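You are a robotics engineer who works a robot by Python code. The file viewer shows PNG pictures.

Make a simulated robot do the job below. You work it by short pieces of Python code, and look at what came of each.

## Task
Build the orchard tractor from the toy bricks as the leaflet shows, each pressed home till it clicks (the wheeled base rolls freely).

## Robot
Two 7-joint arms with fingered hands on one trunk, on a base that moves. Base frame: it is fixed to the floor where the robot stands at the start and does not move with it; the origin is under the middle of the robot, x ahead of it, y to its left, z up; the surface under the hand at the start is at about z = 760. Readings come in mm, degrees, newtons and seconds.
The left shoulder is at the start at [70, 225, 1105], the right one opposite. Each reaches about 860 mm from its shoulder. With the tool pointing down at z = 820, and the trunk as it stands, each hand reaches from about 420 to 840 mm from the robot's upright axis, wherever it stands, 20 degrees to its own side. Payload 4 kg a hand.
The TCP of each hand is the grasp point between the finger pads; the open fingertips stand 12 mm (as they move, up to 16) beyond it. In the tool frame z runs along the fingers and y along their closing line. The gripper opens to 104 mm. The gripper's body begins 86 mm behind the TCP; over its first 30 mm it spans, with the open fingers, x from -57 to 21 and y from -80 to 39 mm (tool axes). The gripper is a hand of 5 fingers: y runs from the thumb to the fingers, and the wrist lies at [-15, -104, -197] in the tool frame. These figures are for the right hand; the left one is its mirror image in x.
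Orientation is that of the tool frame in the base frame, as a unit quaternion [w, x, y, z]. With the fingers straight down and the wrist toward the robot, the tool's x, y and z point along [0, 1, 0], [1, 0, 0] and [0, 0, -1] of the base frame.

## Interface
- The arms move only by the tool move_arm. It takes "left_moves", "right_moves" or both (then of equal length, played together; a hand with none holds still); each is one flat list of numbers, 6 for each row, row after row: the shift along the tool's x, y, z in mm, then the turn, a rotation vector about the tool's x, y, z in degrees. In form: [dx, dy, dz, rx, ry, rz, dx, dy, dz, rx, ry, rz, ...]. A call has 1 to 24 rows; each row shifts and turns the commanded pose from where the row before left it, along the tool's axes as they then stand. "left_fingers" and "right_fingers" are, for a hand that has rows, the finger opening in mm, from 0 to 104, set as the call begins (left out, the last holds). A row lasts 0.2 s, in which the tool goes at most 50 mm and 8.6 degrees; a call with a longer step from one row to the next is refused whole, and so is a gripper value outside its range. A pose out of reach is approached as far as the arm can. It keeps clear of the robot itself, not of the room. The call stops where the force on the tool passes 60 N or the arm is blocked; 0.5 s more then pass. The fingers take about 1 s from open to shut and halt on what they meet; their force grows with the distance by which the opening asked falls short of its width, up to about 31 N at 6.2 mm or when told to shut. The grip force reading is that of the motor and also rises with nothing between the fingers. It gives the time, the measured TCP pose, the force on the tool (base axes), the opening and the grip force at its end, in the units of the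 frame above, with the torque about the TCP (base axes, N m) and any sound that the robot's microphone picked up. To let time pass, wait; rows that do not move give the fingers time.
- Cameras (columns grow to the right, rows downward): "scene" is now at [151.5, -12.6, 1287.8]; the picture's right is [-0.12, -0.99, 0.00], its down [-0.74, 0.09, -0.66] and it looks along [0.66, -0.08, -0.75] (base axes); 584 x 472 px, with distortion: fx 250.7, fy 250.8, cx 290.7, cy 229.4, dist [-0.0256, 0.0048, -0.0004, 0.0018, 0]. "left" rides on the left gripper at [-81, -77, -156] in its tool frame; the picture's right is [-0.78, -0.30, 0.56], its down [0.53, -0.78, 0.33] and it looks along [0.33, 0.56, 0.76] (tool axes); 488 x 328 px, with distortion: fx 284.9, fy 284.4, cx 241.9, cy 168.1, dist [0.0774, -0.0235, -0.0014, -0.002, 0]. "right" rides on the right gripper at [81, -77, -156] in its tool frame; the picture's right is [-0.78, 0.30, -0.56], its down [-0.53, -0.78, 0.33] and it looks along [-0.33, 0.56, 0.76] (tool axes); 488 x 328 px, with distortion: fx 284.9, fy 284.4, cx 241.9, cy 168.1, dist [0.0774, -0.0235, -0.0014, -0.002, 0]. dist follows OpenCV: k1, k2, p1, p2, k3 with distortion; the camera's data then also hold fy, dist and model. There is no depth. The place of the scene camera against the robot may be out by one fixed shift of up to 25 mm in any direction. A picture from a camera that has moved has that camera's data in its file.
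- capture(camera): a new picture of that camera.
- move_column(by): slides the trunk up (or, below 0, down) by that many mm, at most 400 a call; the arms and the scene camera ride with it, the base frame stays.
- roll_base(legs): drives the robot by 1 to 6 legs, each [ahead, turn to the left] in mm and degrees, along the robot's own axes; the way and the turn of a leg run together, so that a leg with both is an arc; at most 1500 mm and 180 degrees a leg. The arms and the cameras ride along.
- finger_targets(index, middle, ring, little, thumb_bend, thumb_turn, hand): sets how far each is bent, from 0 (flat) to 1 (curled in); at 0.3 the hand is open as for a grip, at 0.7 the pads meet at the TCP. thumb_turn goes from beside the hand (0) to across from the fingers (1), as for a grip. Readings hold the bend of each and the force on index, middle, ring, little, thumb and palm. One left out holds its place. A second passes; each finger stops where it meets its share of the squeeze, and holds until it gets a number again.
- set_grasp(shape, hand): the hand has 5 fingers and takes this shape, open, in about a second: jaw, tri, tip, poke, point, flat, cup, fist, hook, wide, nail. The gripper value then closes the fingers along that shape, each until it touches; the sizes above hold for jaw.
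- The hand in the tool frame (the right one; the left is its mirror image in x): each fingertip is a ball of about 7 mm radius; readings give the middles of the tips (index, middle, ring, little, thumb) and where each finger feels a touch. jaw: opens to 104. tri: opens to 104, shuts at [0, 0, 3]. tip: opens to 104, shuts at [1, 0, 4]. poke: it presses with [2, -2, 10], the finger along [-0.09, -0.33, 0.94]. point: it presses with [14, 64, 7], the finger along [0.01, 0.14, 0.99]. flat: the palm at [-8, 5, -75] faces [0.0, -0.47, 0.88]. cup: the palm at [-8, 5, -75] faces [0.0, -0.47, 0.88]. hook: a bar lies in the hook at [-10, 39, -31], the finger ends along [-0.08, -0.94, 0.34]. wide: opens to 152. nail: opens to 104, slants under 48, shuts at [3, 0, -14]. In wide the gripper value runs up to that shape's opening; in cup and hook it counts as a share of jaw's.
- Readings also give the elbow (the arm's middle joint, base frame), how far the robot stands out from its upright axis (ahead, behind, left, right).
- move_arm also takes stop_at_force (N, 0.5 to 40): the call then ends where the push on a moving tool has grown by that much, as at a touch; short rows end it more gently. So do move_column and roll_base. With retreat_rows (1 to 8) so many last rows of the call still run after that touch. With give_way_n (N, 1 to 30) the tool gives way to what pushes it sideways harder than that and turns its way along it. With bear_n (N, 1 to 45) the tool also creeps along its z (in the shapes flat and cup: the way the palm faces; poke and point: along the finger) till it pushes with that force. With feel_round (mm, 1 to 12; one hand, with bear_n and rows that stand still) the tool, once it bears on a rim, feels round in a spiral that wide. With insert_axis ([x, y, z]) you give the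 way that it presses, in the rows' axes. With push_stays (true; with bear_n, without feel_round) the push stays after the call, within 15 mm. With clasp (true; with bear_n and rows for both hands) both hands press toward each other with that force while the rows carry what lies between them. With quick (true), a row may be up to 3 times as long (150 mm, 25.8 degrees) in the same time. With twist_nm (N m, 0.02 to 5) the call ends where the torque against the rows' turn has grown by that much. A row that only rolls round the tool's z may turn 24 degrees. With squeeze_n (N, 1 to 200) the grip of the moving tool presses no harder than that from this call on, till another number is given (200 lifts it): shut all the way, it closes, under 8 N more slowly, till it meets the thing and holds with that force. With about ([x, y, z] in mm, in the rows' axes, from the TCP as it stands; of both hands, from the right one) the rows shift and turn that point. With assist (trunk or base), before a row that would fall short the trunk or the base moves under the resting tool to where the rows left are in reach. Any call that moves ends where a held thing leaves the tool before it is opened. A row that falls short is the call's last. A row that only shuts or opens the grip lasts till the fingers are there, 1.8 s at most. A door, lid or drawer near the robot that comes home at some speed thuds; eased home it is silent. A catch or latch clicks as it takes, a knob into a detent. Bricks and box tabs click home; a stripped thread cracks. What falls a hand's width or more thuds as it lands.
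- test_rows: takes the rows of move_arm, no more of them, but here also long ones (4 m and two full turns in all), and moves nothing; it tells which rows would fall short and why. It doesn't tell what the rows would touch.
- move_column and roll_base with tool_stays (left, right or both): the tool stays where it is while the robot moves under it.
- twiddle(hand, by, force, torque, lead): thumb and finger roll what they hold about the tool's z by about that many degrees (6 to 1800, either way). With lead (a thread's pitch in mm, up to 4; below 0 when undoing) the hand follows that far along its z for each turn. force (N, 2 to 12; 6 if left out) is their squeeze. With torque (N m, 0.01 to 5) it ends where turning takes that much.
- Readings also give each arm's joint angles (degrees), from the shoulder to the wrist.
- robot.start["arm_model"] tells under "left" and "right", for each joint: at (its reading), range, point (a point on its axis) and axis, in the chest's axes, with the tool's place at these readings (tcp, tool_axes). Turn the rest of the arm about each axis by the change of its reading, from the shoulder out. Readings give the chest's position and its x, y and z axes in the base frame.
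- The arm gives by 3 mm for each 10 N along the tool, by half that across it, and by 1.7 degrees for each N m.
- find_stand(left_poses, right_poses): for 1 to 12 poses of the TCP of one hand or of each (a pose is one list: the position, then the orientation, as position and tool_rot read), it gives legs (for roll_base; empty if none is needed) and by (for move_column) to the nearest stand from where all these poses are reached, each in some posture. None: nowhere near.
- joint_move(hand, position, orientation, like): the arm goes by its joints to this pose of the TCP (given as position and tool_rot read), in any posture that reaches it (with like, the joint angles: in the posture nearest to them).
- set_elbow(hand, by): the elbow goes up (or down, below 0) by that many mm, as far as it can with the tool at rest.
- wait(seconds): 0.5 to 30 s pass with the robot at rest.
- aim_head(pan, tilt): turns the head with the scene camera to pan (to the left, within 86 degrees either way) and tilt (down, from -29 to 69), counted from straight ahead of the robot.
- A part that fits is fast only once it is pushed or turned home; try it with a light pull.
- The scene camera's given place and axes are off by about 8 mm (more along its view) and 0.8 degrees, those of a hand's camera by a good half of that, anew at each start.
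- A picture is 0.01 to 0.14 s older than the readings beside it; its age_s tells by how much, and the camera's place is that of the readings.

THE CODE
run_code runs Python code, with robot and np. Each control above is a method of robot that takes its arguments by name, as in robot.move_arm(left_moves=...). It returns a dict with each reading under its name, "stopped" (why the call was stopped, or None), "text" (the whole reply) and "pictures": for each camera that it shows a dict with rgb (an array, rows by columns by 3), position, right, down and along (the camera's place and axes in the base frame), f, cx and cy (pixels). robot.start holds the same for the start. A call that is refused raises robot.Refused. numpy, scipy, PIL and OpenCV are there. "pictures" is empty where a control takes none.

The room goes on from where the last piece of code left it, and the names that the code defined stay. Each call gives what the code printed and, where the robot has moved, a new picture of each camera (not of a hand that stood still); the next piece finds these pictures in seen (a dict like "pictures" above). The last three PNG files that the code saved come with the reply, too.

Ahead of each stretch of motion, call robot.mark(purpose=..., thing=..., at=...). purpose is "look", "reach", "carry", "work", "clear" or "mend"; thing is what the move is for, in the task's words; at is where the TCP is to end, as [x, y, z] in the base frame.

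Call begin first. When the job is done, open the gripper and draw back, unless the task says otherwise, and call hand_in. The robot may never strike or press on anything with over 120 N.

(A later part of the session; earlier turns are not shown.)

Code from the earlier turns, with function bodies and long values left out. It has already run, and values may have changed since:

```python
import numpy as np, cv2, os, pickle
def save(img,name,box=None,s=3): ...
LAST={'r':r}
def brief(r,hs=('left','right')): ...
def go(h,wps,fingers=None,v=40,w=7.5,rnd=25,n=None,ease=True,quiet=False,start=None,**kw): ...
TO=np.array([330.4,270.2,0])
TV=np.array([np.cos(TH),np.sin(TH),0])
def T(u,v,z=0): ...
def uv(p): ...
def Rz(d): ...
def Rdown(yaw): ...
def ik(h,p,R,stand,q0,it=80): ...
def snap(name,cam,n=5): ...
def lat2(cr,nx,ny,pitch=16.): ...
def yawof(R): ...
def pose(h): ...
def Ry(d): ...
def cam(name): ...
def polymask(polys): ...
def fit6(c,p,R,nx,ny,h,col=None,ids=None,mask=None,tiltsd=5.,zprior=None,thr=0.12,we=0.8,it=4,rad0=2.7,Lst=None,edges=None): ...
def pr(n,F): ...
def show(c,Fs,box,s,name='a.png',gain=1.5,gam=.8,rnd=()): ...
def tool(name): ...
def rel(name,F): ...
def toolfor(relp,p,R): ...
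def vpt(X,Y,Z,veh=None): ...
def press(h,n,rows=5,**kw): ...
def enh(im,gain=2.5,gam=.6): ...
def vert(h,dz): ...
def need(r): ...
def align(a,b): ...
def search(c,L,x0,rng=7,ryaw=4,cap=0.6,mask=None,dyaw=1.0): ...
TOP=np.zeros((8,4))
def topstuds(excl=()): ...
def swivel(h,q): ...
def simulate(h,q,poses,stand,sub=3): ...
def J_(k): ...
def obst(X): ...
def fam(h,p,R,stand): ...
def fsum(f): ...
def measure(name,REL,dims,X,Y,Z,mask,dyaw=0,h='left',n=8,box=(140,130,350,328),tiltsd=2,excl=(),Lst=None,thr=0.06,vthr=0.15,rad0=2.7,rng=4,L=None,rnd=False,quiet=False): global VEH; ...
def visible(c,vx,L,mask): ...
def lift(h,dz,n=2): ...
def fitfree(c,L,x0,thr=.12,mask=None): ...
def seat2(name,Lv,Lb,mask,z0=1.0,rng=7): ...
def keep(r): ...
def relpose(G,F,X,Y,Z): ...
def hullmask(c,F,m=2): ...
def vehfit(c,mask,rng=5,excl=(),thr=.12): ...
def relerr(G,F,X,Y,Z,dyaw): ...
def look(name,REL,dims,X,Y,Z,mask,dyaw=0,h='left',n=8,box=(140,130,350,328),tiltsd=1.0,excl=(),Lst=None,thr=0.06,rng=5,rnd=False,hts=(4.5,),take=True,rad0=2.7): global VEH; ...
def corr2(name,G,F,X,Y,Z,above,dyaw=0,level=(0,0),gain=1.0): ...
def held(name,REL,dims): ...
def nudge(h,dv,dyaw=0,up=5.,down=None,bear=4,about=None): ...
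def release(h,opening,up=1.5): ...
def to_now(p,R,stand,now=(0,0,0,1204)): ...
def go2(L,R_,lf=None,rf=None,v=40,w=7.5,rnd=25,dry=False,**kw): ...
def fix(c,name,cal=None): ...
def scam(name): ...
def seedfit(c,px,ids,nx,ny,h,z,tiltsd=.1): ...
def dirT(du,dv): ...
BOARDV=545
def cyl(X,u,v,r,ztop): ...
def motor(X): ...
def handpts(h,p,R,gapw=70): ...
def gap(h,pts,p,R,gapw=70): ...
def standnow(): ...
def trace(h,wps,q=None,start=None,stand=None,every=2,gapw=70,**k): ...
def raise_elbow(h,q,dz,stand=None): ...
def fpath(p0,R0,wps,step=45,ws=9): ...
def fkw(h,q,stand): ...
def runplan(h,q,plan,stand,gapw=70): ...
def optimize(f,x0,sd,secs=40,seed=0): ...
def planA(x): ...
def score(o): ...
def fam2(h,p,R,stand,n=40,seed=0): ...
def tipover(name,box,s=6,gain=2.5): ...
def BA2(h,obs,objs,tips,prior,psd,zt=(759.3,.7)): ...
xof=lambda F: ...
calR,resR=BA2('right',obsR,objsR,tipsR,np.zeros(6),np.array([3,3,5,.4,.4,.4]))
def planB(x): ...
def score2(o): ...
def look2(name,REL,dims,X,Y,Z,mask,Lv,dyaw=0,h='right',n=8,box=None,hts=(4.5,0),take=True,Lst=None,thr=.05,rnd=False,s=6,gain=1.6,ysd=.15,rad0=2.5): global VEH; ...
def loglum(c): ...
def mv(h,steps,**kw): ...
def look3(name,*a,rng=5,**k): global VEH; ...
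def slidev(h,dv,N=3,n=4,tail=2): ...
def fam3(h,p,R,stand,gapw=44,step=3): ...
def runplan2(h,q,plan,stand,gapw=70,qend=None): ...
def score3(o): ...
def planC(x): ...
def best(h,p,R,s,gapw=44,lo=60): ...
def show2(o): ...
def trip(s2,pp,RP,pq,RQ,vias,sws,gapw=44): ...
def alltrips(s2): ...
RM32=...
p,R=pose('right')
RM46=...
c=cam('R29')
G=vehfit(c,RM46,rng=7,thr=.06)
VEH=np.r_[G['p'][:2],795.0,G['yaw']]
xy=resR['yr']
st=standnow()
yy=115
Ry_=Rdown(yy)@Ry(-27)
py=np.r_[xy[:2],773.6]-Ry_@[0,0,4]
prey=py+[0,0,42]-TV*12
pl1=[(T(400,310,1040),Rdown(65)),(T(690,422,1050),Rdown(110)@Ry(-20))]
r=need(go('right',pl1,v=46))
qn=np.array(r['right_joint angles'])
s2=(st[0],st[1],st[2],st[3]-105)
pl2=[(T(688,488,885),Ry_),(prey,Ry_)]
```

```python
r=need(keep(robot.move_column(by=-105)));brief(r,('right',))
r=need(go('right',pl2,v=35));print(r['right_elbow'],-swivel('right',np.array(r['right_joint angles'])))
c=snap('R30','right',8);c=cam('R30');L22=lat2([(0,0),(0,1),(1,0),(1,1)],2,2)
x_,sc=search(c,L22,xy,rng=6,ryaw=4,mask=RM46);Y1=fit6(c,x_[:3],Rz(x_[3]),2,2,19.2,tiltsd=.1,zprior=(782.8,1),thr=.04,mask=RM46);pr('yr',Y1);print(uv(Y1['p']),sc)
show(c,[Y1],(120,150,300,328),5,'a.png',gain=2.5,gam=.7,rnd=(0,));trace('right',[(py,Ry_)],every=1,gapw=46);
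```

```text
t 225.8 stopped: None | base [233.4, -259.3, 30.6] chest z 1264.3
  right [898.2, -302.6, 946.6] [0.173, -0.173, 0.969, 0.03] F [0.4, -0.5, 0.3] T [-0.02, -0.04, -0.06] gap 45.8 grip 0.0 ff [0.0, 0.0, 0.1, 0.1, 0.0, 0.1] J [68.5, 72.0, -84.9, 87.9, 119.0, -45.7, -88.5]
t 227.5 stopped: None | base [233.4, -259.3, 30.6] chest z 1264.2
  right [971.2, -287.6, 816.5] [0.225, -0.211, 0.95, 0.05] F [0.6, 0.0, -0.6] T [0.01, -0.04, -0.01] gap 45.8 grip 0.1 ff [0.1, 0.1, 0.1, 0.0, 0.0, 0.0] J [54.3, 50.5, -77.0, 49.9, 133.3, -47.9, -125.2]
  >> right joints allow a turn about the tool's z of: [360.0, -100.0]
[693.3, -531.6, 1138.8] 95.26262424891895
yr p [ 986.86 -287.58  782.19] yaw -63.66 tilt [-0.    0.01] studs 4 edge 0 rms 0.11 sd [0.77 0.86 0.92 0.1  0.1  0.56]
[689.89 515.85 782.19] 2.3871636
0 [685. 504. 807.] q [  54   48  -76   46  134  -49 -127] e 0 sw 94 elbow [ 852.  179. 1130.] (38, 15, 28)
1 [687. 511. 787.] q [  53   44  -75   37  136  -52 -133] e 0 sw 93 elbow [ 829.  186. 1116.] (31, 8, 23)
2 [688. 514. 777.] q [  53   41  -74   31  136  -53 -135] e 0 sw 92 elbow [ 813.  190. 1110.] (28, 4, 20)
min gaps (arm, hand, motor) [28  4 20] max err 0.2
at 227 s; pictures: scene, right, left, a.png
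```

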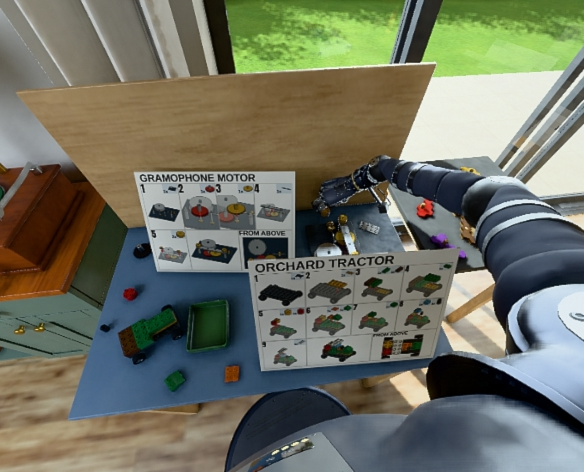

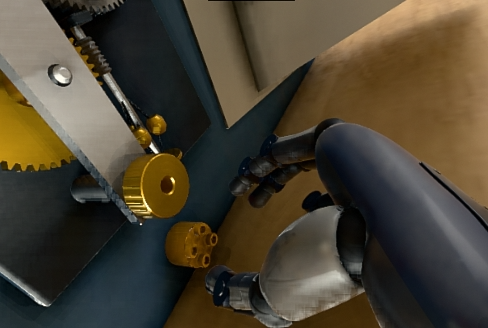

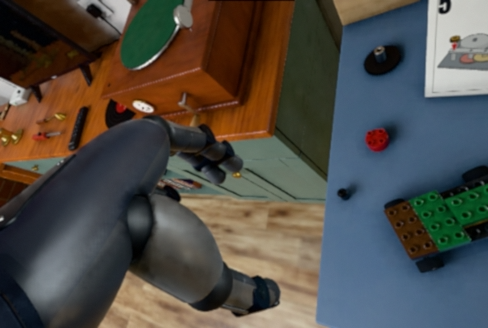

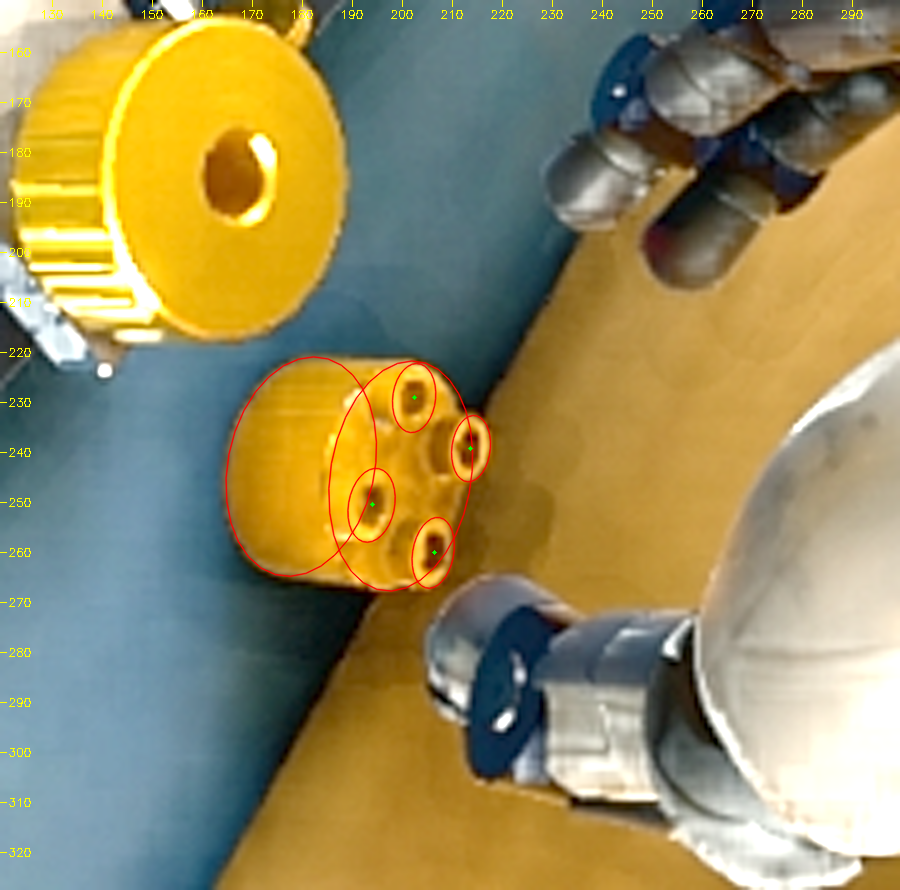

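```python
Ry_=Rdown(115.5)@Ry(-27);py=np.r_[Y1['p'][:2],773.8]+[-.7,1.8,0]-Ry_@[0,0,4]
r=need(go('right',[(py+[0,0,22]-TV*4,Ry_),(py,Ry_)],v=12,rnd=8,stop_at_force=6));print(pose('right')[0]-py)
c=snap('R31','right',8);c=cam('R31')
x_,sc=search(c,L22,xof(Y1),rng=5,ryaw=2,mask=RM46);Y2=fit6(c,x_[:3],Rz(x_[3]),2,2,19.2,tiltsd=.1,zprior=(782.8,1),thr=.04,mask=RM46);pr('yr',Y2)
p,R=tool('R31');print([(p+R@t-Y2['p'])@Rz(115.5) for t in np.array(r['right_fingertips'])[[0,1,4]]])
show(c,[Y2],(150,150,300,328),5,'a.png',gain=2.5,gam=.7,rnd=(0,));
```

```text
t 229.5 stopped: None | base [233.4, -259.3, 30.6] chest z 1264.1
  right [986.3, -285.8, 780.0] [0.229, -0.215, 0.948, 0.052] F [0.0, 1.1, 0.1] T [0.0, 0.0, 0.01] gap 45.8 grip 0.0 ff [0.0, 0.0, 0.0, 0.0, 0.1, 0.0] J [52.6, 40.6, -72.8, 31.0, 135.0, -53.9, -135.6]
  >> right joints allow a turn about the tool's z of: [260.0, -20.0]
[1.35 0.43 1.62]
yr p [ 988.13 -285.66  780.67] yaw -63.56 tilt [0.   0.01] studs 4 edge 0 rms 0.13 sd [1.06 1.31 1.01 0.1  0.1  0.56]
[array([30.13,  8.69, -9.14]), array([30.56, -8.27, -1.45]), array([-30.36,   0.78,  -4.2 ])]
at 229 s; pictures: scene, right, a.png
```

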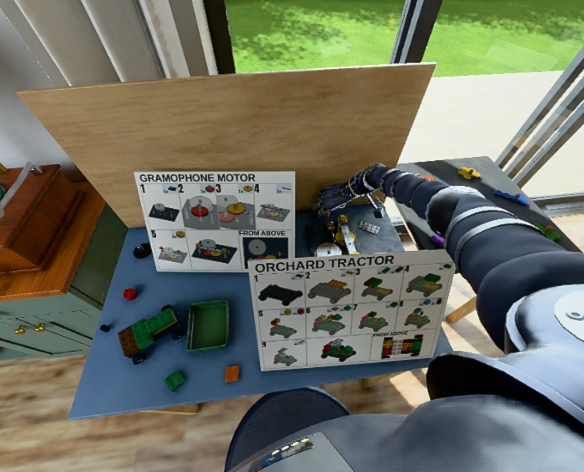

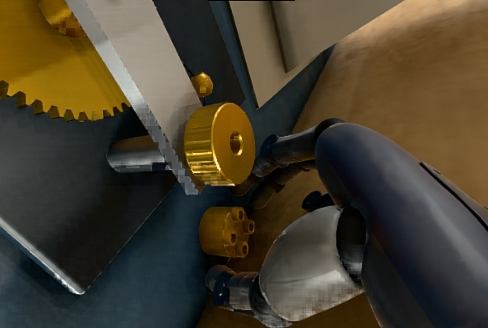

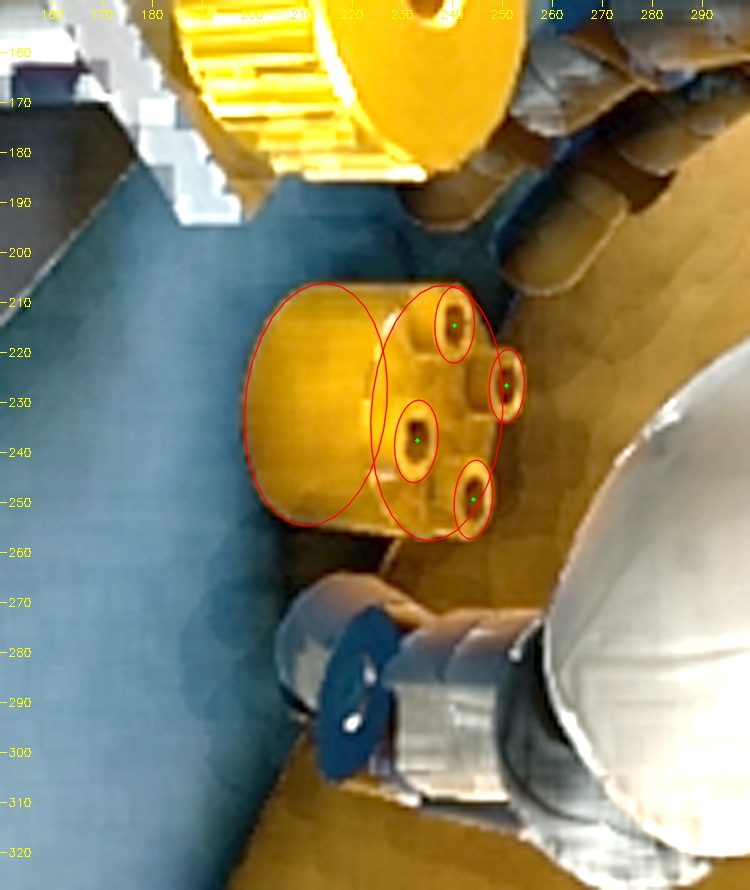

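```python
r=keep(robot.move_arm(right_moves=vert('right',-1.7)*2,stop_at_force=3));brief(r,('right',))
c=snap('R32','right',8);c=cam('R32')
x_,sc=search(c,L22,xof(Y2),rng=5,ryaw=2,mask=RM46);Y2=fit6(c,x_[:3],Rz(x_[3]),2,2,19.2,tiltsd=.1,zprior=(782.8,3),thr=.04,mask=RM46);pr('yr',Y2)
p,R=tool('R32');print([((p+R@t-Y2['p'])@Rz(115.5),(p+R@t)[2]) for t in np.array(r['right_fingertips'])[[0,1,4]]])
show(c,[Y2],(150,150,300,328),5,'a.png',gain=2.5,gam=.7,rnd=(0,));
```

```text
t 230.3 stopped: None | base [233.4, -259.3, 30.6] chest z 1264.2
  right [986.6, -287.3, 776.6] [0.229, -0.214, 0.948, 0.053] F [0.3, -0.6, 1.3] T [0.05, 0.05, 0.02] gap 45.6 grip 0.1 ff [1.9, 0.0, 0.0, 0.1, 0.0, 0.0] J [52.5, 39.7, -72.4, 29.2, 135.1, -54.5, -136.6]
  >> right joints allow a turn about the tool's z of: [260.0, -10.0]
yr p [ 989.25 -285.14  780.87] yaw -63.62 tilt [-0. -0.] studs 4 edge 0 rms 0.05 sd [0.89 1.13 0.82 0.1  0.1  0.51]
[(array([ 28.86,   9.37, -12.1 ]), np.float64(768.7697970670822)), (array([29.24, -7.58, -4.4 ]), np.float64(776.471245751693)), (array([-31.65,   1.61,  -7.28]), np.float64(773.5864215881476))]
at 230 s; pictures: scene, a.png
```

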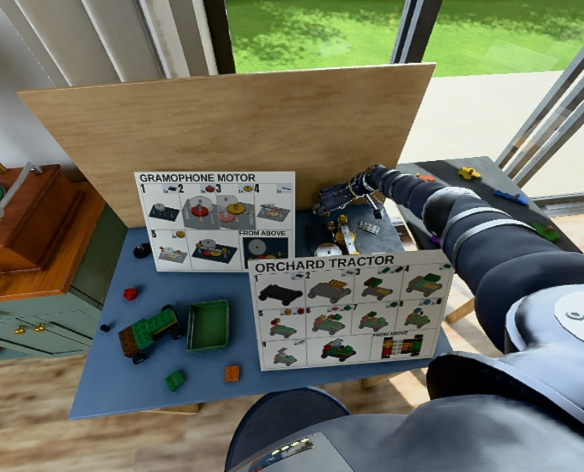

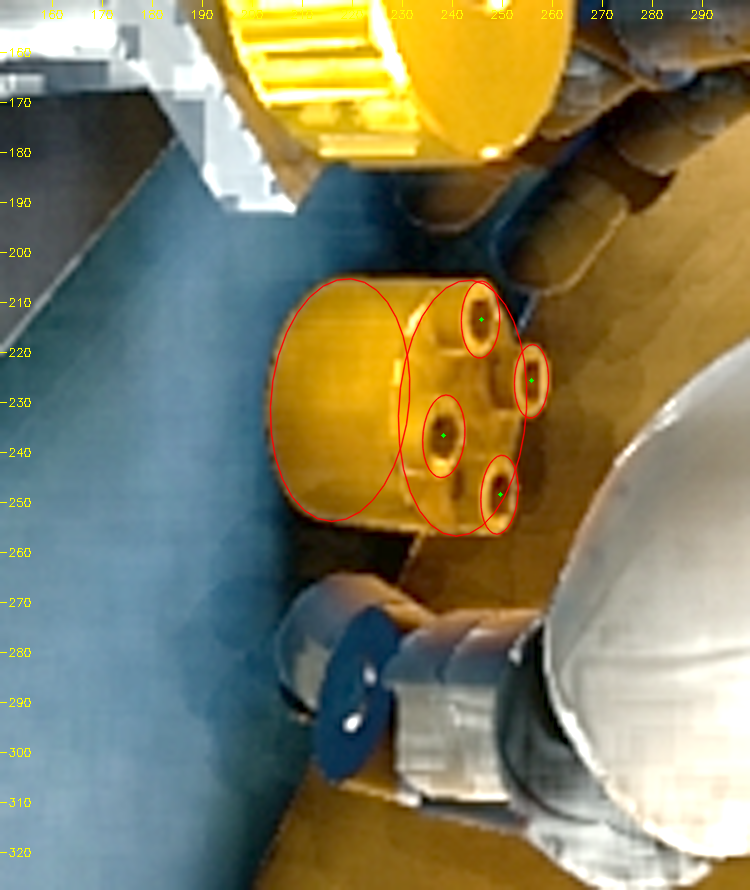

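```python
r=need(keep(robot.move_arm(right_moves=[0]*6,right_fingers=15,squeeze_n=15)));brief(r,('right',));print(r['right_fingertips'],r.get('right_touch'))
c=snap('R33','right',8);c=cam('R33')
x_,sc=search(c,L22,xof(Y2),rng=5,ryaw=6,mask=RM32);Y3=fit6(c,x_[:3],Rz(x_[3]),2,2,19.2,tiltsd=3,zprior=(781,2),thr=.04,mask=RM32);pr('yr',Y3);print(rel('R33',Y3))
show(c,[Y3],(150,150,300,328),5,'a.png',gain=2.5,gam=.7,rnd=(0,));
```

```text
t 231.6 stopped: None | base [233.4, -259.3, 30.6] chest z 1264.1
  right [986.5, -287.3, 776.3] [0.229, -0.215, 0.948, 0.052] F [-0.3, 0.0, 1.2] T [0.01, 0.02, 0.01] gap 26.1 grip 10.0 ff [8.3, 6.2, 0.0, 0.1, 13.2, 0.0] J [52.5, 39.7, -72.4, 29.2, 135.1, -54.5, -136.6]
  >> right joints allow a turn about the tool's z of: [260.0, -10.0]
[[8.9, 19.3, 4.3], [-8.6, 17.8, 4.3], [-24.4, -7.1, -59.2], [-36.7, -8.3, -66.3], [-0.6, -21.5, 2.1]] [[7.4, 16.2, 5.1], [-8.0, 14.4, 2.4], None, None, [0.6, -16.2, 1.7]]
yr p [ 987.56 -285.44  781.89] yaw -63.17 tilt [-2.    0.29] studs 4 edge 0 rms 0.03 sd [0.88 1.15 0.83 0.71 0.72 0.56]
(array([-4.06,  1.13, -4.7 ]), array([[-0.03, -0.9 , -0.43],
       [-1.  ,  0.02,  0.02],
       [-0.01,  0.43, -0.9 ]]))
at 232 s; pictures: scene, right, a.png
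```

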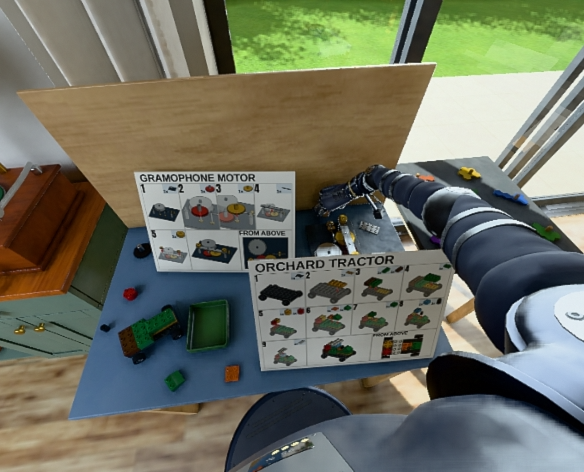

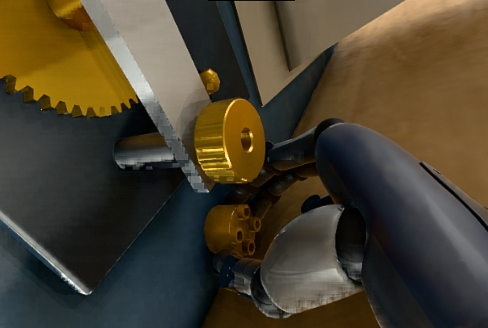

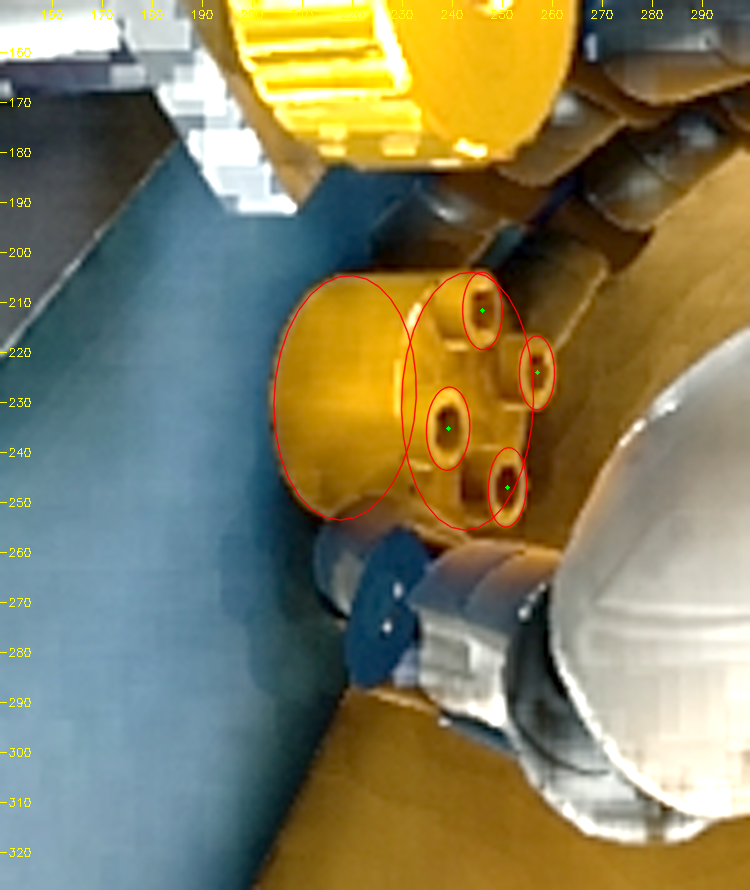

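```python
Y3=fit6(c,x_[:3],Rz(x_[3]),2,2,19.2,tiltsd=1.5,zprior=(782.5,1),thr=.04,mask=RM32);RELY=rel('R33',Y3);print(RELY,Y3['tilt'])
pV,RV=toolfor(RELY,vpt(-48,16,38.4),Rz(VEH[3]));print(pV,yawof(RV),uv(pV))
p,R=pose('right');qn=np.array(LAST['r']['right_joint angles']);st=standnow();s3=(st[0],st[1],st[2],st[3]+105)
up=[(p+[0,0,40]-TV*12,R),(T(688,488,885),R),(T(688,430,948),Rdown(110)@Ry(-20))]
o1=runplan2('right',qn,up,st,32);print(show2(o1))
for v in((400,310,1040,115,-20),(330,290,1030,120,-25),(400,330,1050,100,-15)):
    pl=[(T(*v[:3]),Rdown(v[3])@Ry(v[4])),(pV+[0,0,42],RV),(pV,RV)]
    o2=runplan2('right',o1[4],pl,s3,32);print(show2(o2),-swivel('right',o2[4]))
qq=trace('right',pl,q=o1[4],stand=s3,every=2,gapw=32,v=46)
```

```text
(array([-3.73,  0.85, -5.28]), array([[-0.03, -0.9 , -0.43],
       [-1.  ,  0.02,  0.02],
       [-0.01,  0.43, -0.9 ]])) [-1.72  0.31]
[509.97 196.46 827.01] 128.89909270288572 [111.86 158.65 827.01]
([38, 23, 8, 0], [68, 72, -83, 87, 119, -47, -89], 19)
([54, 46, 6, 0], [51, -17, -107, 42, 60, -16, -32], 12) 78.5730559782295
([55, 45, 6, 0], [50, -17, -106, 42, 60, -16, -33], 12) 76.78851586743068
([60, 43, 5, 0], [54, -18, -114, 42, 62, -13, -25], 14) 87.09051751491549
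0 [ 667.  423. 1057.] q [ 69  71 -84  90 116 -45 -83] e 0 sw 95 elbow [ 943.  131. 1326.] (108, 79, 223)
2 [ 582.  394. 1055.] q [ 73  65 -89 100  98 -38 -57] e 0 sw 94 elbow [ 919.  157. 1323.] (138, 46, 242)
4 [ 496.  364. 1053.] q [ 75  55 -93 105  79 -37 -29] e 0 sw 93 elbow [ 875.  193. 1316.] (168, 79, 253)
6 [ 411.  334. 1049.] q [ 74  43 -92 105  64 -42  -6] e 0 sw 89 elbow [ 812.  224. 1300.] (189, 113, 288)
8 [ 340.  294. 1012.] q [ 70  32 -94 101  53 -41  -1] e 0 sw 86 elbow [ 752.  234. 1267.] (136, 85, 310)
10 [272. 254. 969.] q [ 65  20 -96  93  45 -39  -1] e 0 sw 82 elbow [ 689.  227. 1233.] (91, 76, 349)
12 [203. 213. 926.] q [ 61   7 -99  80  42 -34  -4] e 0 sw 79 elbow [ 621.  205. 1205.] (64, 97, 391)
14 [135. 172. 883.] q [  57   -7 -104   62   45  -25  -12] e 0 sw 79 elbow [ 547.  165. 1189.] (60, 139, 417)
16 [112. 159. 827.] q [  53  -18 -112   42   62  -14  -28] e 0 sw 84 elbow [ 502.  120. 1176.] (59, 153, 409)
min gaps (arm, hand, motor) [ 58  46 223] max err 0.3
at 232 s; pictures: none, as the robot has not moved
```

```python
robot.mark(purpose='carry',thing='yellow round 2x2 brick',at=[float(k) for k in pV])
r=need(go('right',up,v=35))
r=need(keep(robot.move_column(by=105)))
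pl=[(T(390,310,1040),Rdown(112)@Ry(-20)),(pV+[0,0,40],RV)]
qq=trace('right',pl+[(pV,RV)],every=0,gapw=32,v=46)
r=need(go('right',pl,v=46));print(qq.round())
c=snap('R34','right',8);save(enh(c['rgb'],1.6,.7),'b.png',s=2)
```

```text
t 233.5 stopped: None | base [233.4, -259.3, 30.6] chest z 1265.7
  right [904.2, -303.5, 950.8] [0.171, -0.17, 0.97, 0.029] F [0.8, 0.4, -0.4] T [-0.01, 0.0, -0.01] gap 25.1 grip 10.8 ff [5.3, 3.9, 0.0, 0.0, 9.4, 0.2] J [67.3, 71.4, -82.5, 86.6, 118.3, -47.1, -88.2]
  >> right joints allow a turn about the tool's z of: [30.0, -130.0]
min gaps (arm, hand, motor) [ 54  48 219] max err 0.3
t 239.0 stopped: None | base [233.4, -259.3, 30.6] chest z 1370.5
  right [507.7, 197.8, 870.2] [0.207, -0.324, 0.919, 0.084] F [-0.4, 0.2, -0.1] T [0.01, 0.02, -0.02] gap 24.5 grip 10.4 ff [6.9, 5.1, 0.0, 0.0, 11.7, 0.0] J [48.4, -12.1, -92.9, 53.7, 46.3, -27.6, -29.9]
  >> right joints allow a turn about the tool's z of: [20.0, -10.0]
[  51.  -18. -109.   41.   61.  -15.  -31.]
at 239 s; pictures: scene, right, left, b.png
```

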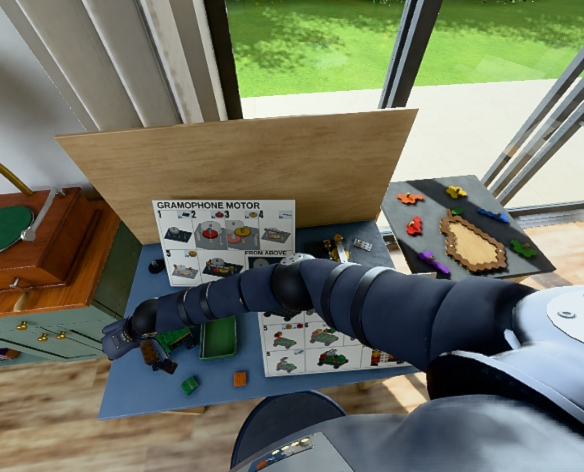

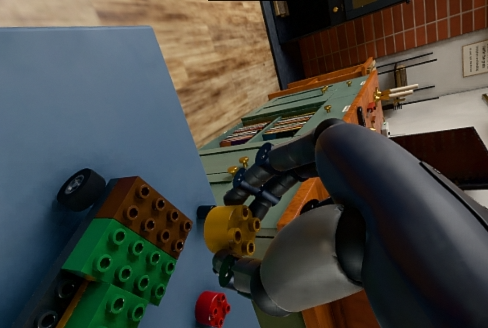

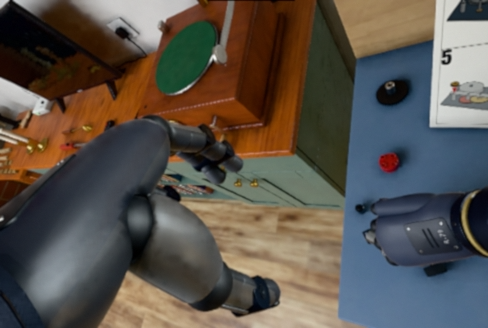

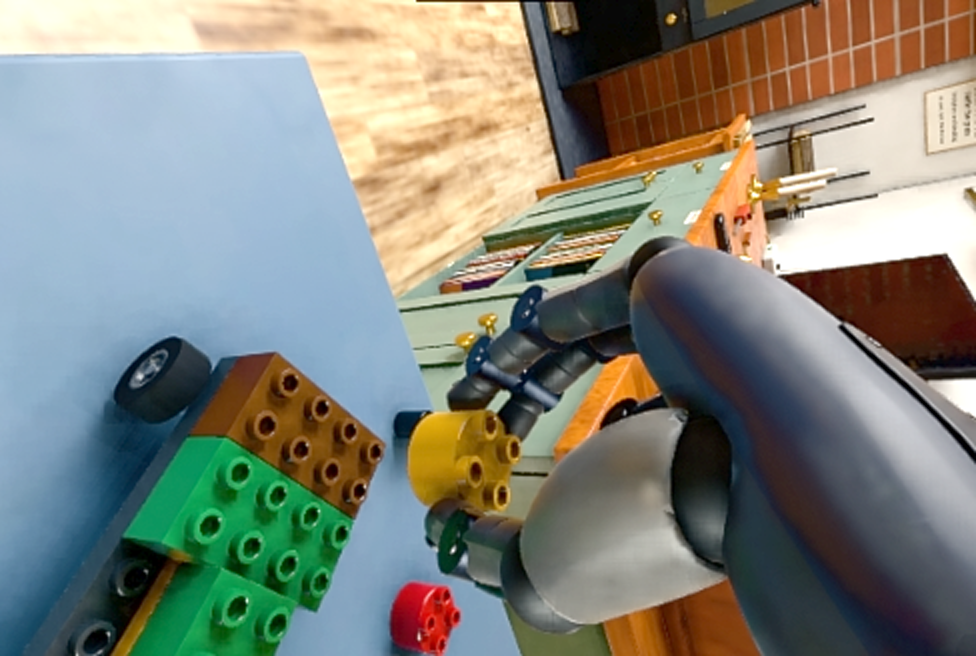

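```python
BOXY=(90,160,280,328)
F,G,Fs=look('R34',RELY,(2,2,19.2),-48,16,19.2,RM32,dyaw=0,h='right',box=BOXY,hts=(),rng=6,thr=.05,take=False,rnd=True,tiltsd=2);print(rel('R34',F),F['sd']);trace('right',[(pV,RV)],every=1,gapw=32);
```

```text
veh p [529.42 151.9  795.32] yaw -49.54 tilt [-0.04 -0.1 ] studs 18 edge 0 rms 0.19 sd [0.17 0.3  0.37 0.19 0.2  0.12]
FREE [-1.12 -0.8  42.1 ] yaw -0.38 tilt [ 0.52 -3.12] n 4 rms 0.04 sdz 0.9 | by hand pose height 42.2
(array([-3.14,  0.33, -5.39]), array([[-0.02, -0.92, -0.38],
       [-1.  ,  0.02,  0.01],
       [-0.  ,  0.38, -0.92]])) [0.59 1.36 0.88 0.76 0.74 0.56]
0 [110. 156. 860.] q [ 48 -13 -94  51  48 -26 -32] e 0 sw 63 elbow [ 527.  120. 1156.] (56, 160, 426)
1 [111. 158. 838.] q [ 46 -15 -95  45  53 -22 -37] e 0 sw 64 elbow [ 519.  110. 1153.] (53, 155, 414)
2 [112. 159. 827.] q [ 46 -16 -96  41  56 -20 -41] e 0 sw 65 elbow [ 514.  103. 1152.] (53, 153, 409)
min gaps (arm, hand, motor) [ 53 153 409] max err 0.2
at 239 s; pictures: a.png
```

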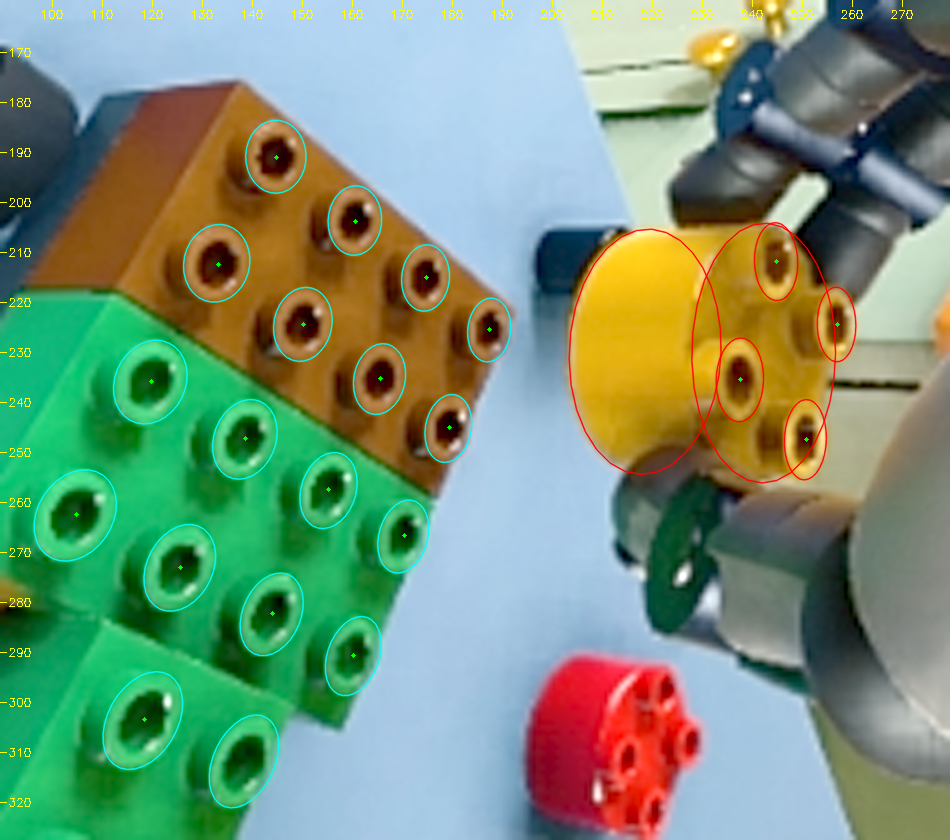

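```python
RELY=rel('R34',F)
s,t=corr2('R34',G,F,-48,16,19.2,9,dyaw=0,level=(.7,1))
r=need(go('right',[(t[0]+[0,0,14],t[1]),t],v=14,start=s,rnd=5))
BOXY=(130,160,300,328)
F,G,Fs=look('R35',RELY,(2,2,19.2),-48,16,19.2,RM32,dyaw=0,h='right',box=BOXY,hts=(6,8),rng=4,thr=.05,rnd=True,tiltsd=2);print(rel('R35',F))
```

```text
t 240.1 stopped: None | base [233.4, -259.3, 30.6] chest z 1370.5
  right [509.7, 197.4, 850.1] [0.187, -0.33, 0.922, 0.073] F [0.0, -0.2, -0.4] T [0.03, 0.02, 0.02] gap 25.7 grip 10.2 ff [5.5, 4.2, 0.1, 0.1, 9.5, 0.0] J [48.4, -14.9, -94.3, 46.0, 58.0, -25.4, -39.8]
  >> right hand out of reach, approached as far as the arm can: row 3 (row 3: the arm would meet the robot's body; short by 10.0 mm and 0.0 degrees)
  >> right joints allow a turn about the tool's z of: [0.0, 0.0]
veh p [529.79 150.27 794.75] yaw -49.80 tilt [-0.29  0.33] studs 16 edge 0 rms 0.18 sd [0.16 0.31 0.37 0.24 0.22 0.15]
FREE [-1.14 -0.34 24.11] yaw 0.27 tilt [ 0.21 -0.65] n 4 rms 0.05 sdz 0.9 | by hand pose height 23.8
  if at 6.0: [-14.14  23.93   6.1 ] yaw 3.11 tilt [ 0. -0.] rms 0.00
  if at 8.0: [-12.69  21.2    8.09] yaw 2.77 tilt [ 0. -0.] rms 0.00
(array([-3.25,  0.51, -5.66]), array([[-0.02, -0.92, -0.38],
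       [-1.  ,  0.02,  0.02],
       [-0.01,  0.38, -0.92]]))
at 240 s; pictures: scene, right, a.png
```

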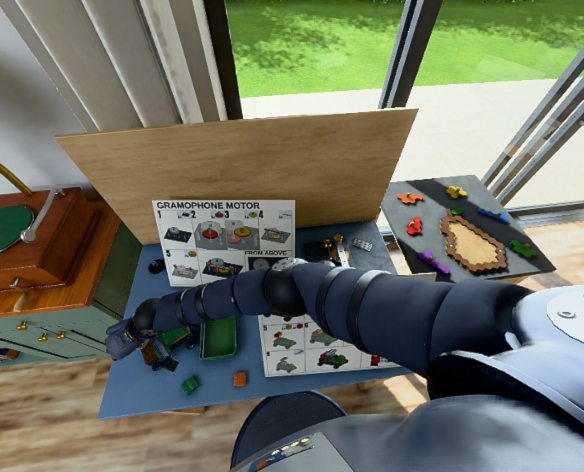

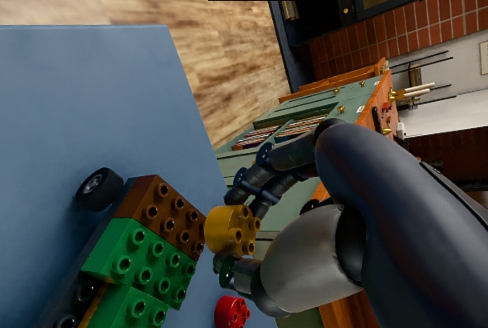

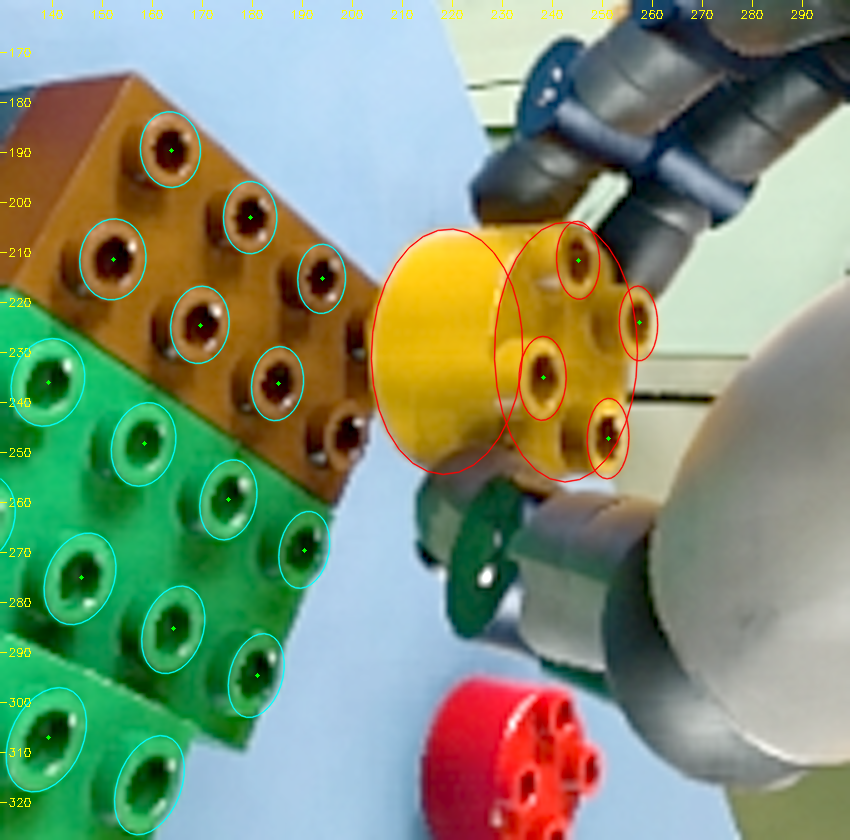

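```python
t_=robot.test_rows(right_moves=vert('right',-8)*4);print(t_['text'])
qn=np.array(LAST['r']['right_joint angles']);st=standnow();p,R=pose('right')
for dz in(0,-20,-40,-60):
    s2=(st[0],st[1],st[2],st[3]+dz);q,e,pts=ik('right',p+[0,0,-28],R,s2,qn);print(dz,q.round(),gap('right',pts,p,R),int(-swivel('right',q)))
```

```text
right hand would fall short: row 1, 2, 3, 4 (row 1: the arm would meet the robot's body; short by 7.0 mm and 0.0 degrees; the last pose is in reach with the trunk moved by -50.0 mm; with assist the robot looks for a place from which the rows are in reach)
right fingertips at the last pose, as now bent (base frame): [[494.0, 208.0, 812.0], [506.0, 218.0, 819.0], [512.0, 192.0, 888.0], [520.0, 196.0, 898.0], [525.0, 182.0, 816.0]]
0 [ 46. -19. -95.  36.  68. -21. -53.] (58, 161, 423) 64
-20 [ 48. -16. -95.  43.  61. -24. -43.] (43, 161, 423) 65
-40 [ 49. -14. -94.  49.  56. -27. -37.] (31, 161, 423) 65
-60 [ 51. -12. -93.  54.  54. -30. -33.] (20, 161, 423) 66
at 240 s; pictures: scene
```

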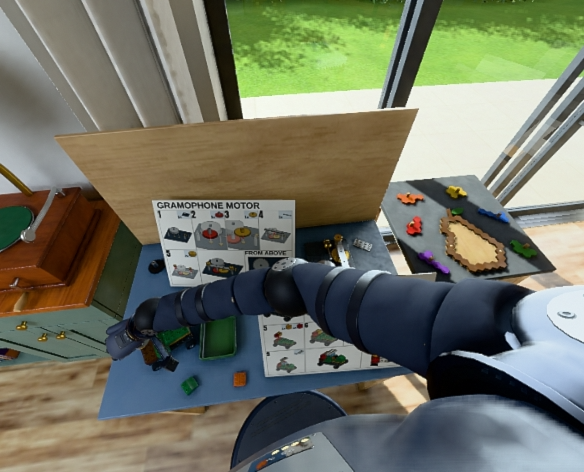

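```python
r=need(keep(robot.move_column(by=-45,tool_stays='right')));brief(r,('right',))
F,G,Fs=look('R36',RELY,(2,2,19.2),-48,16,19.2,RM32,dyaw=0,h='right',box=BOXY,hts=(),rng=4,thr=.05,rnd=True,tiltsd=2)
s,t=corr2('R36',G,F,-48,16,19.2,8.5,dyaw=0,level=(0,.6))
r=need(go('right',[t],v=7,start=s))
F,G,Fs=look('R37',RELY,(2,2,19.2),-48,16,19.2,RM32,dyaw=0,h='right',box=BOXY,hts=(6,8),rng=4,thr=.05,rnd=True,tiltsd=2);print(rel('R37',F))
```

```text
t 241.5 stopped: None | base [233.4, -259.3, 30.6] chest z 1327.1
  right [510.0, 197.2, 850.2] [0.189, -0.328, 0.923, 0.073] F [-0.9, 0.1, -0.3] T [-0.01, 0.01, -0.03] gap 25.7 grip 9.8 ff [5.4, 4.2, 0.1, 0.0, 9.4, 0.1] J [51.7, -11.3, -92.3, 56.9, 51.9, -31.8, -31.0]
veh p [528.25 151.09 795.01] yaw -49.84 tilt [-0.34  0.16] studs 16 edge 0 rms 0.23 sd [0.18 0.37 0.43 0.24 0.25 0.19]
FREE [ 0.98 -0.02 24.15] yaw 0.01 tilt [-0.02 -0.51] n 4 rms 0.05 sdz 0.9 | by hand pose height 23.6
t 242.6 stopped: None | base [233.4, -259.3, 30.6] chest z 1327.1
  right [509.9, 198.2, 836.5] [0.183, -0.328, 0.924, 0.073] F [0.2, 0.6, -1.1] T [0.01, 0.02, -0.03] gap 25.7 grip 10.6 ff [5.4, 4.2, 0.2, 0.0, 9.5, 0.0] J [50.6, -12.7, -92.8, 52.7, 54.8, -29.6, -34.8]
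  >> right joints allow a turn about the tool's z of: [20.0, -10.0]
veh p [529.03 150.32 796.5 ] yaw -49.95 tilt [-0.2   0.35] studs 12 edge 0 rms 0.22 sd [0.17 0.38 0.42 0.32 0.27 0.23]
FREE [-0.66  0.5   9.19] yaw -0.02 tilt [ 0.13 -0.41] n 4 rms 0.06 sdz 0.9 | by hand pose height 8.4
  if at 6.0: [-2.99  4.69  6.03] yaw 0.32 tilt [ 0.24 -0.39] rms 0.32
  if at 8.0: [-1.48  1.99  8.02] yaw 0.05 tilt [ 0.08 -0.25] rms 0.14
(array([-2.81,  0.16, -6.38]), array([[-0.02, -0.92, -0.38],
       [-1.  ,  0.01,  0.02],
       [-0.01,  0.38, -0.92]]))
at 243 s; pictures: scene, right, left, a.png
```

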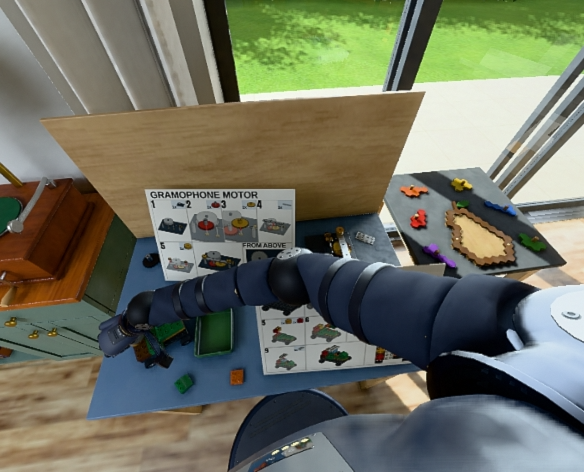

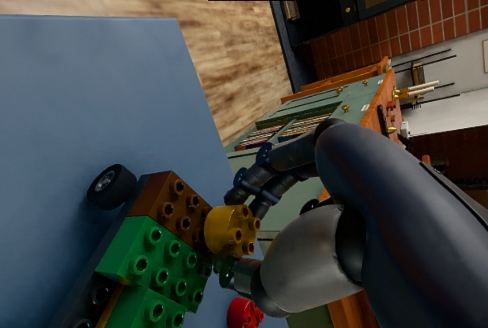

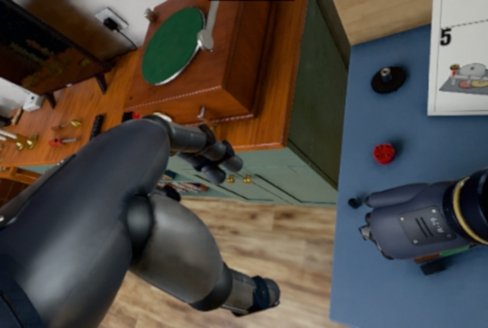

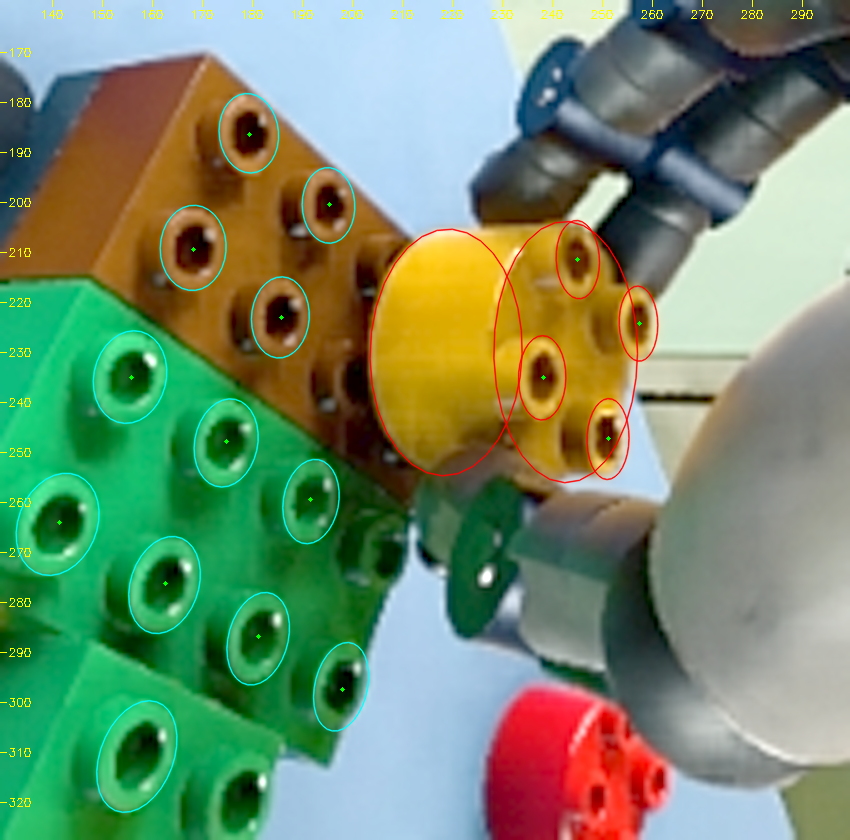

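```python
robot.mark(purpose='work',thing='yellow round 2x2 brick: seat and press home',at=[float(k) for k in pV])
mv('right',[(.5,-.5,-1.2),(.3,-.3,-1.2)])
p=pose('right')[0];r=need(press('right',3,rows=4));print(pose('right')[0]-p)
F,G,Fs=look('R38',RELY,(2,2,19.2),-48,16,19.2,RM32,dyaw=0,h='right',box=BOXY,hts=(4.5,3.5),rng=4,thr=.05,rnd=True,tiltsd=2);print(rel('R38',F))
```

```text
moved [ 0.53 -0.75 -3.97] F [0.5, -0.1, 0.7] thumb [0.6, -20.9, 2.7]
t 244.6 stopped: None | base [233.4, -259.3, 30.6] chest z 1327.1
  right [509.8, 198.4, 830.2] [0.184, -0.328, 0.924, 0.075] F [1.4, 2.2, 3.7] T [0.01, 0.04, -0.05] gap 26.8 grip 14.7 ff [7.3, 6.3, 0.0, 0.0, 11.7, 0.0] J [50.0, -12.9, -92.9, 51.6, 55.1, -28.7, -35.6]
  >> right joints allow a turn about the tool's z of: [20.0, -10.0]
[[7.9, 18.8, 4.1], [-8.2, 18.4, 2.7], [-25.3, -3.6, -64.2], [-36.8, -5.7, -70.9], [-0.2, -20.9, 1.8]] [[6.1, 16.1, 5.0], [-7.0, 14.4, 4.0], None, None, [0.1, -15.4, 2.3]]
[-0.16  0.49 -2.76]
veh p [528.85 151.47 795.55] yaw -49.87 tilt [0.13 0.16] studs 11 edge 0 rms 0.20 sd [0.17 0.38 0.39 0.29 0.27 0.22]
FREE [-0.34  1.19  2.67] yaw 0.08 tilt [ 0.43 -1.51] n 4 rms 0.03 sdz 0.9 | by hand pose height 2.4
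  if at 4.5: [ 1.13 -1.8   4.49] yaw 0.01 tilt [ 0.01 -0.36] rms 0.19
  if at 3.5: [ 0.4  -0.41  3.5 ] yaw 0.16 tilt [ 0.1  -0.45] rms 0.14
(array([-3.93,  0.52, -5.37]), array([[-0.02, -0.93, -0.37],
       [-1.  ,  0.02,  0.01],
       [-0.  ,  0.37, -0.93]]))
at 245 s; pictures: scene, right, a.png
```

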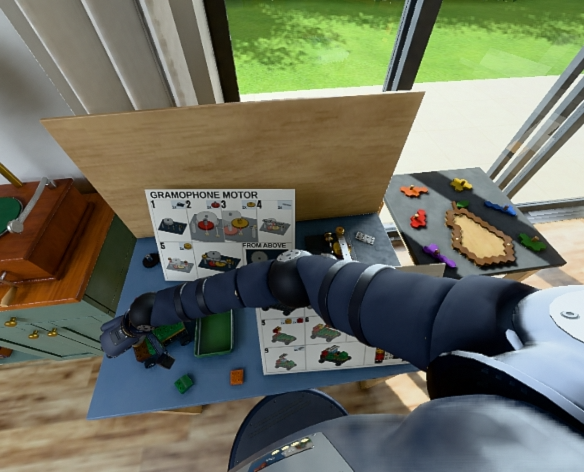

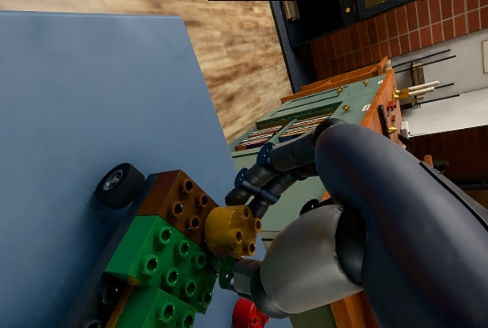

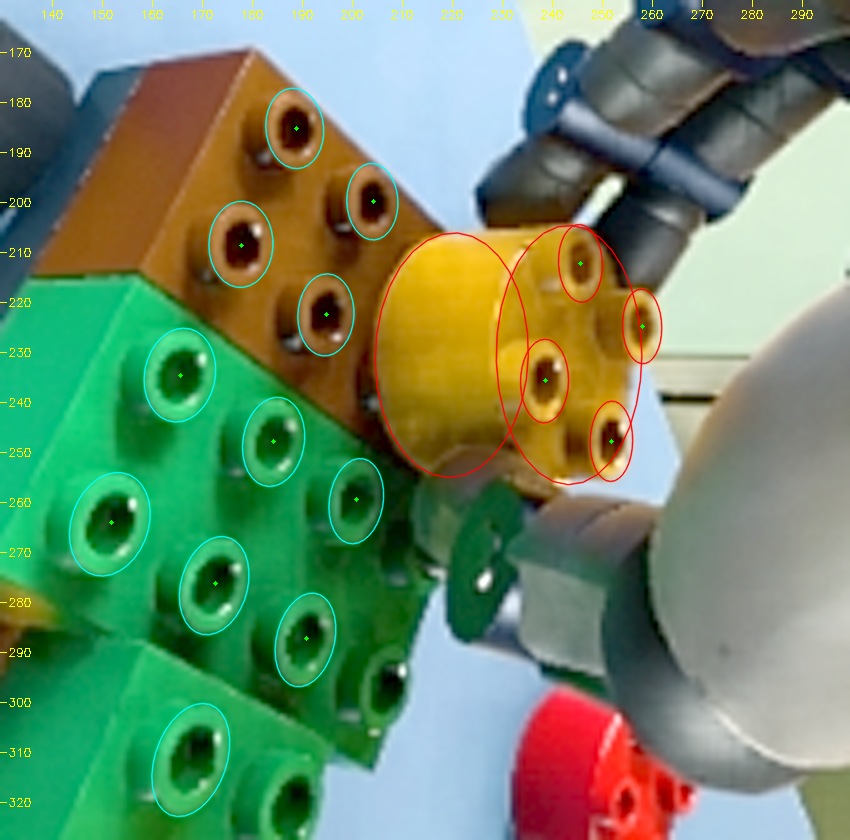

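```python
p=pose('right')[0];r=press('right',17,rows=7);print(pose('right')[0]-p)
F,G,Fs=look('R39',RELY,(2,2,19.2),-48,16,19.2,RM32,dyaw=0,h='right',box=BOXY,hts=(2,1,0),rng=6,thr=.05,rnd=True,tiltsd=2);print(rel('R39',F))
```

```text
!!! 246.1 heard: click
t 246.1 stopped: None | base [233.4, -259.3, 30.6] chest z 1327.2
  right [508.1, 199.7, 826.5] [0.186, -0.328, 0.923, 0.078] F [0.4, 0.7, 16.4] T [0.0, -0.02, -0.07] gap 25.8 grip 14.8 ff [8.7, 7.2, 0.1, 0.1, 18.9, 0.0] J [49.4, -13.8, -93.0, 49.6, 56.1, -27.4, -37.3]
  >> right joints allow a turn about the tool's z of: [20.0, 0.0]
  >> heard: click
[[8.6, 19.1, 4.1], [-11.0, 18.3, 3.0], [-25.3, -3.6, -64.2], [-36.8, -5.7, -70.9], [-0.8, -21.5, 1.8]] [[7.0, 15.0, 4.2], [-8.0, 13.9, 3.2], None, None, [0.4, -16.9, 3.5]]
[-1.69  1.14 -4.15]
veh p [527.33 153.05 795.6 ] yaw -49.94 tilt [-0.02  0.43] studs 8 edge 0 rms 0.22 sd [0.19 0.46 0.44 0.42 0.28 0.29]
FREE [-0.04 -0.35 -1.55] yaw 0.47 tilt [ 1.13 -0.85] n 0 rms 0.00 sdz 6.0 | by hand pose height -1.5
  if at 2.0: [ 0.45 -0.72  1.99] yaw 0.47 tilt [ 0. -0.] rms 0.00
  if at 1.0: [ 0.71 -1.18  0.99] yaw -0.04 tilt [-0.04 -0.08] rms 0.17
  if at 0.0: [-0.05  0.24 -0.  ] yaw -0.00 tilt [ 0.04 -0.17] rms 0.08
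(array([-3.14,  0.33, -5.39]), array([[-0.02, -0.92, -0.38],
       [-1.  ,  0.02,  0.01],
       [-0.  ,  0.38, -0.92]]))
at 246 s; pictures: scene, right, a.png
```

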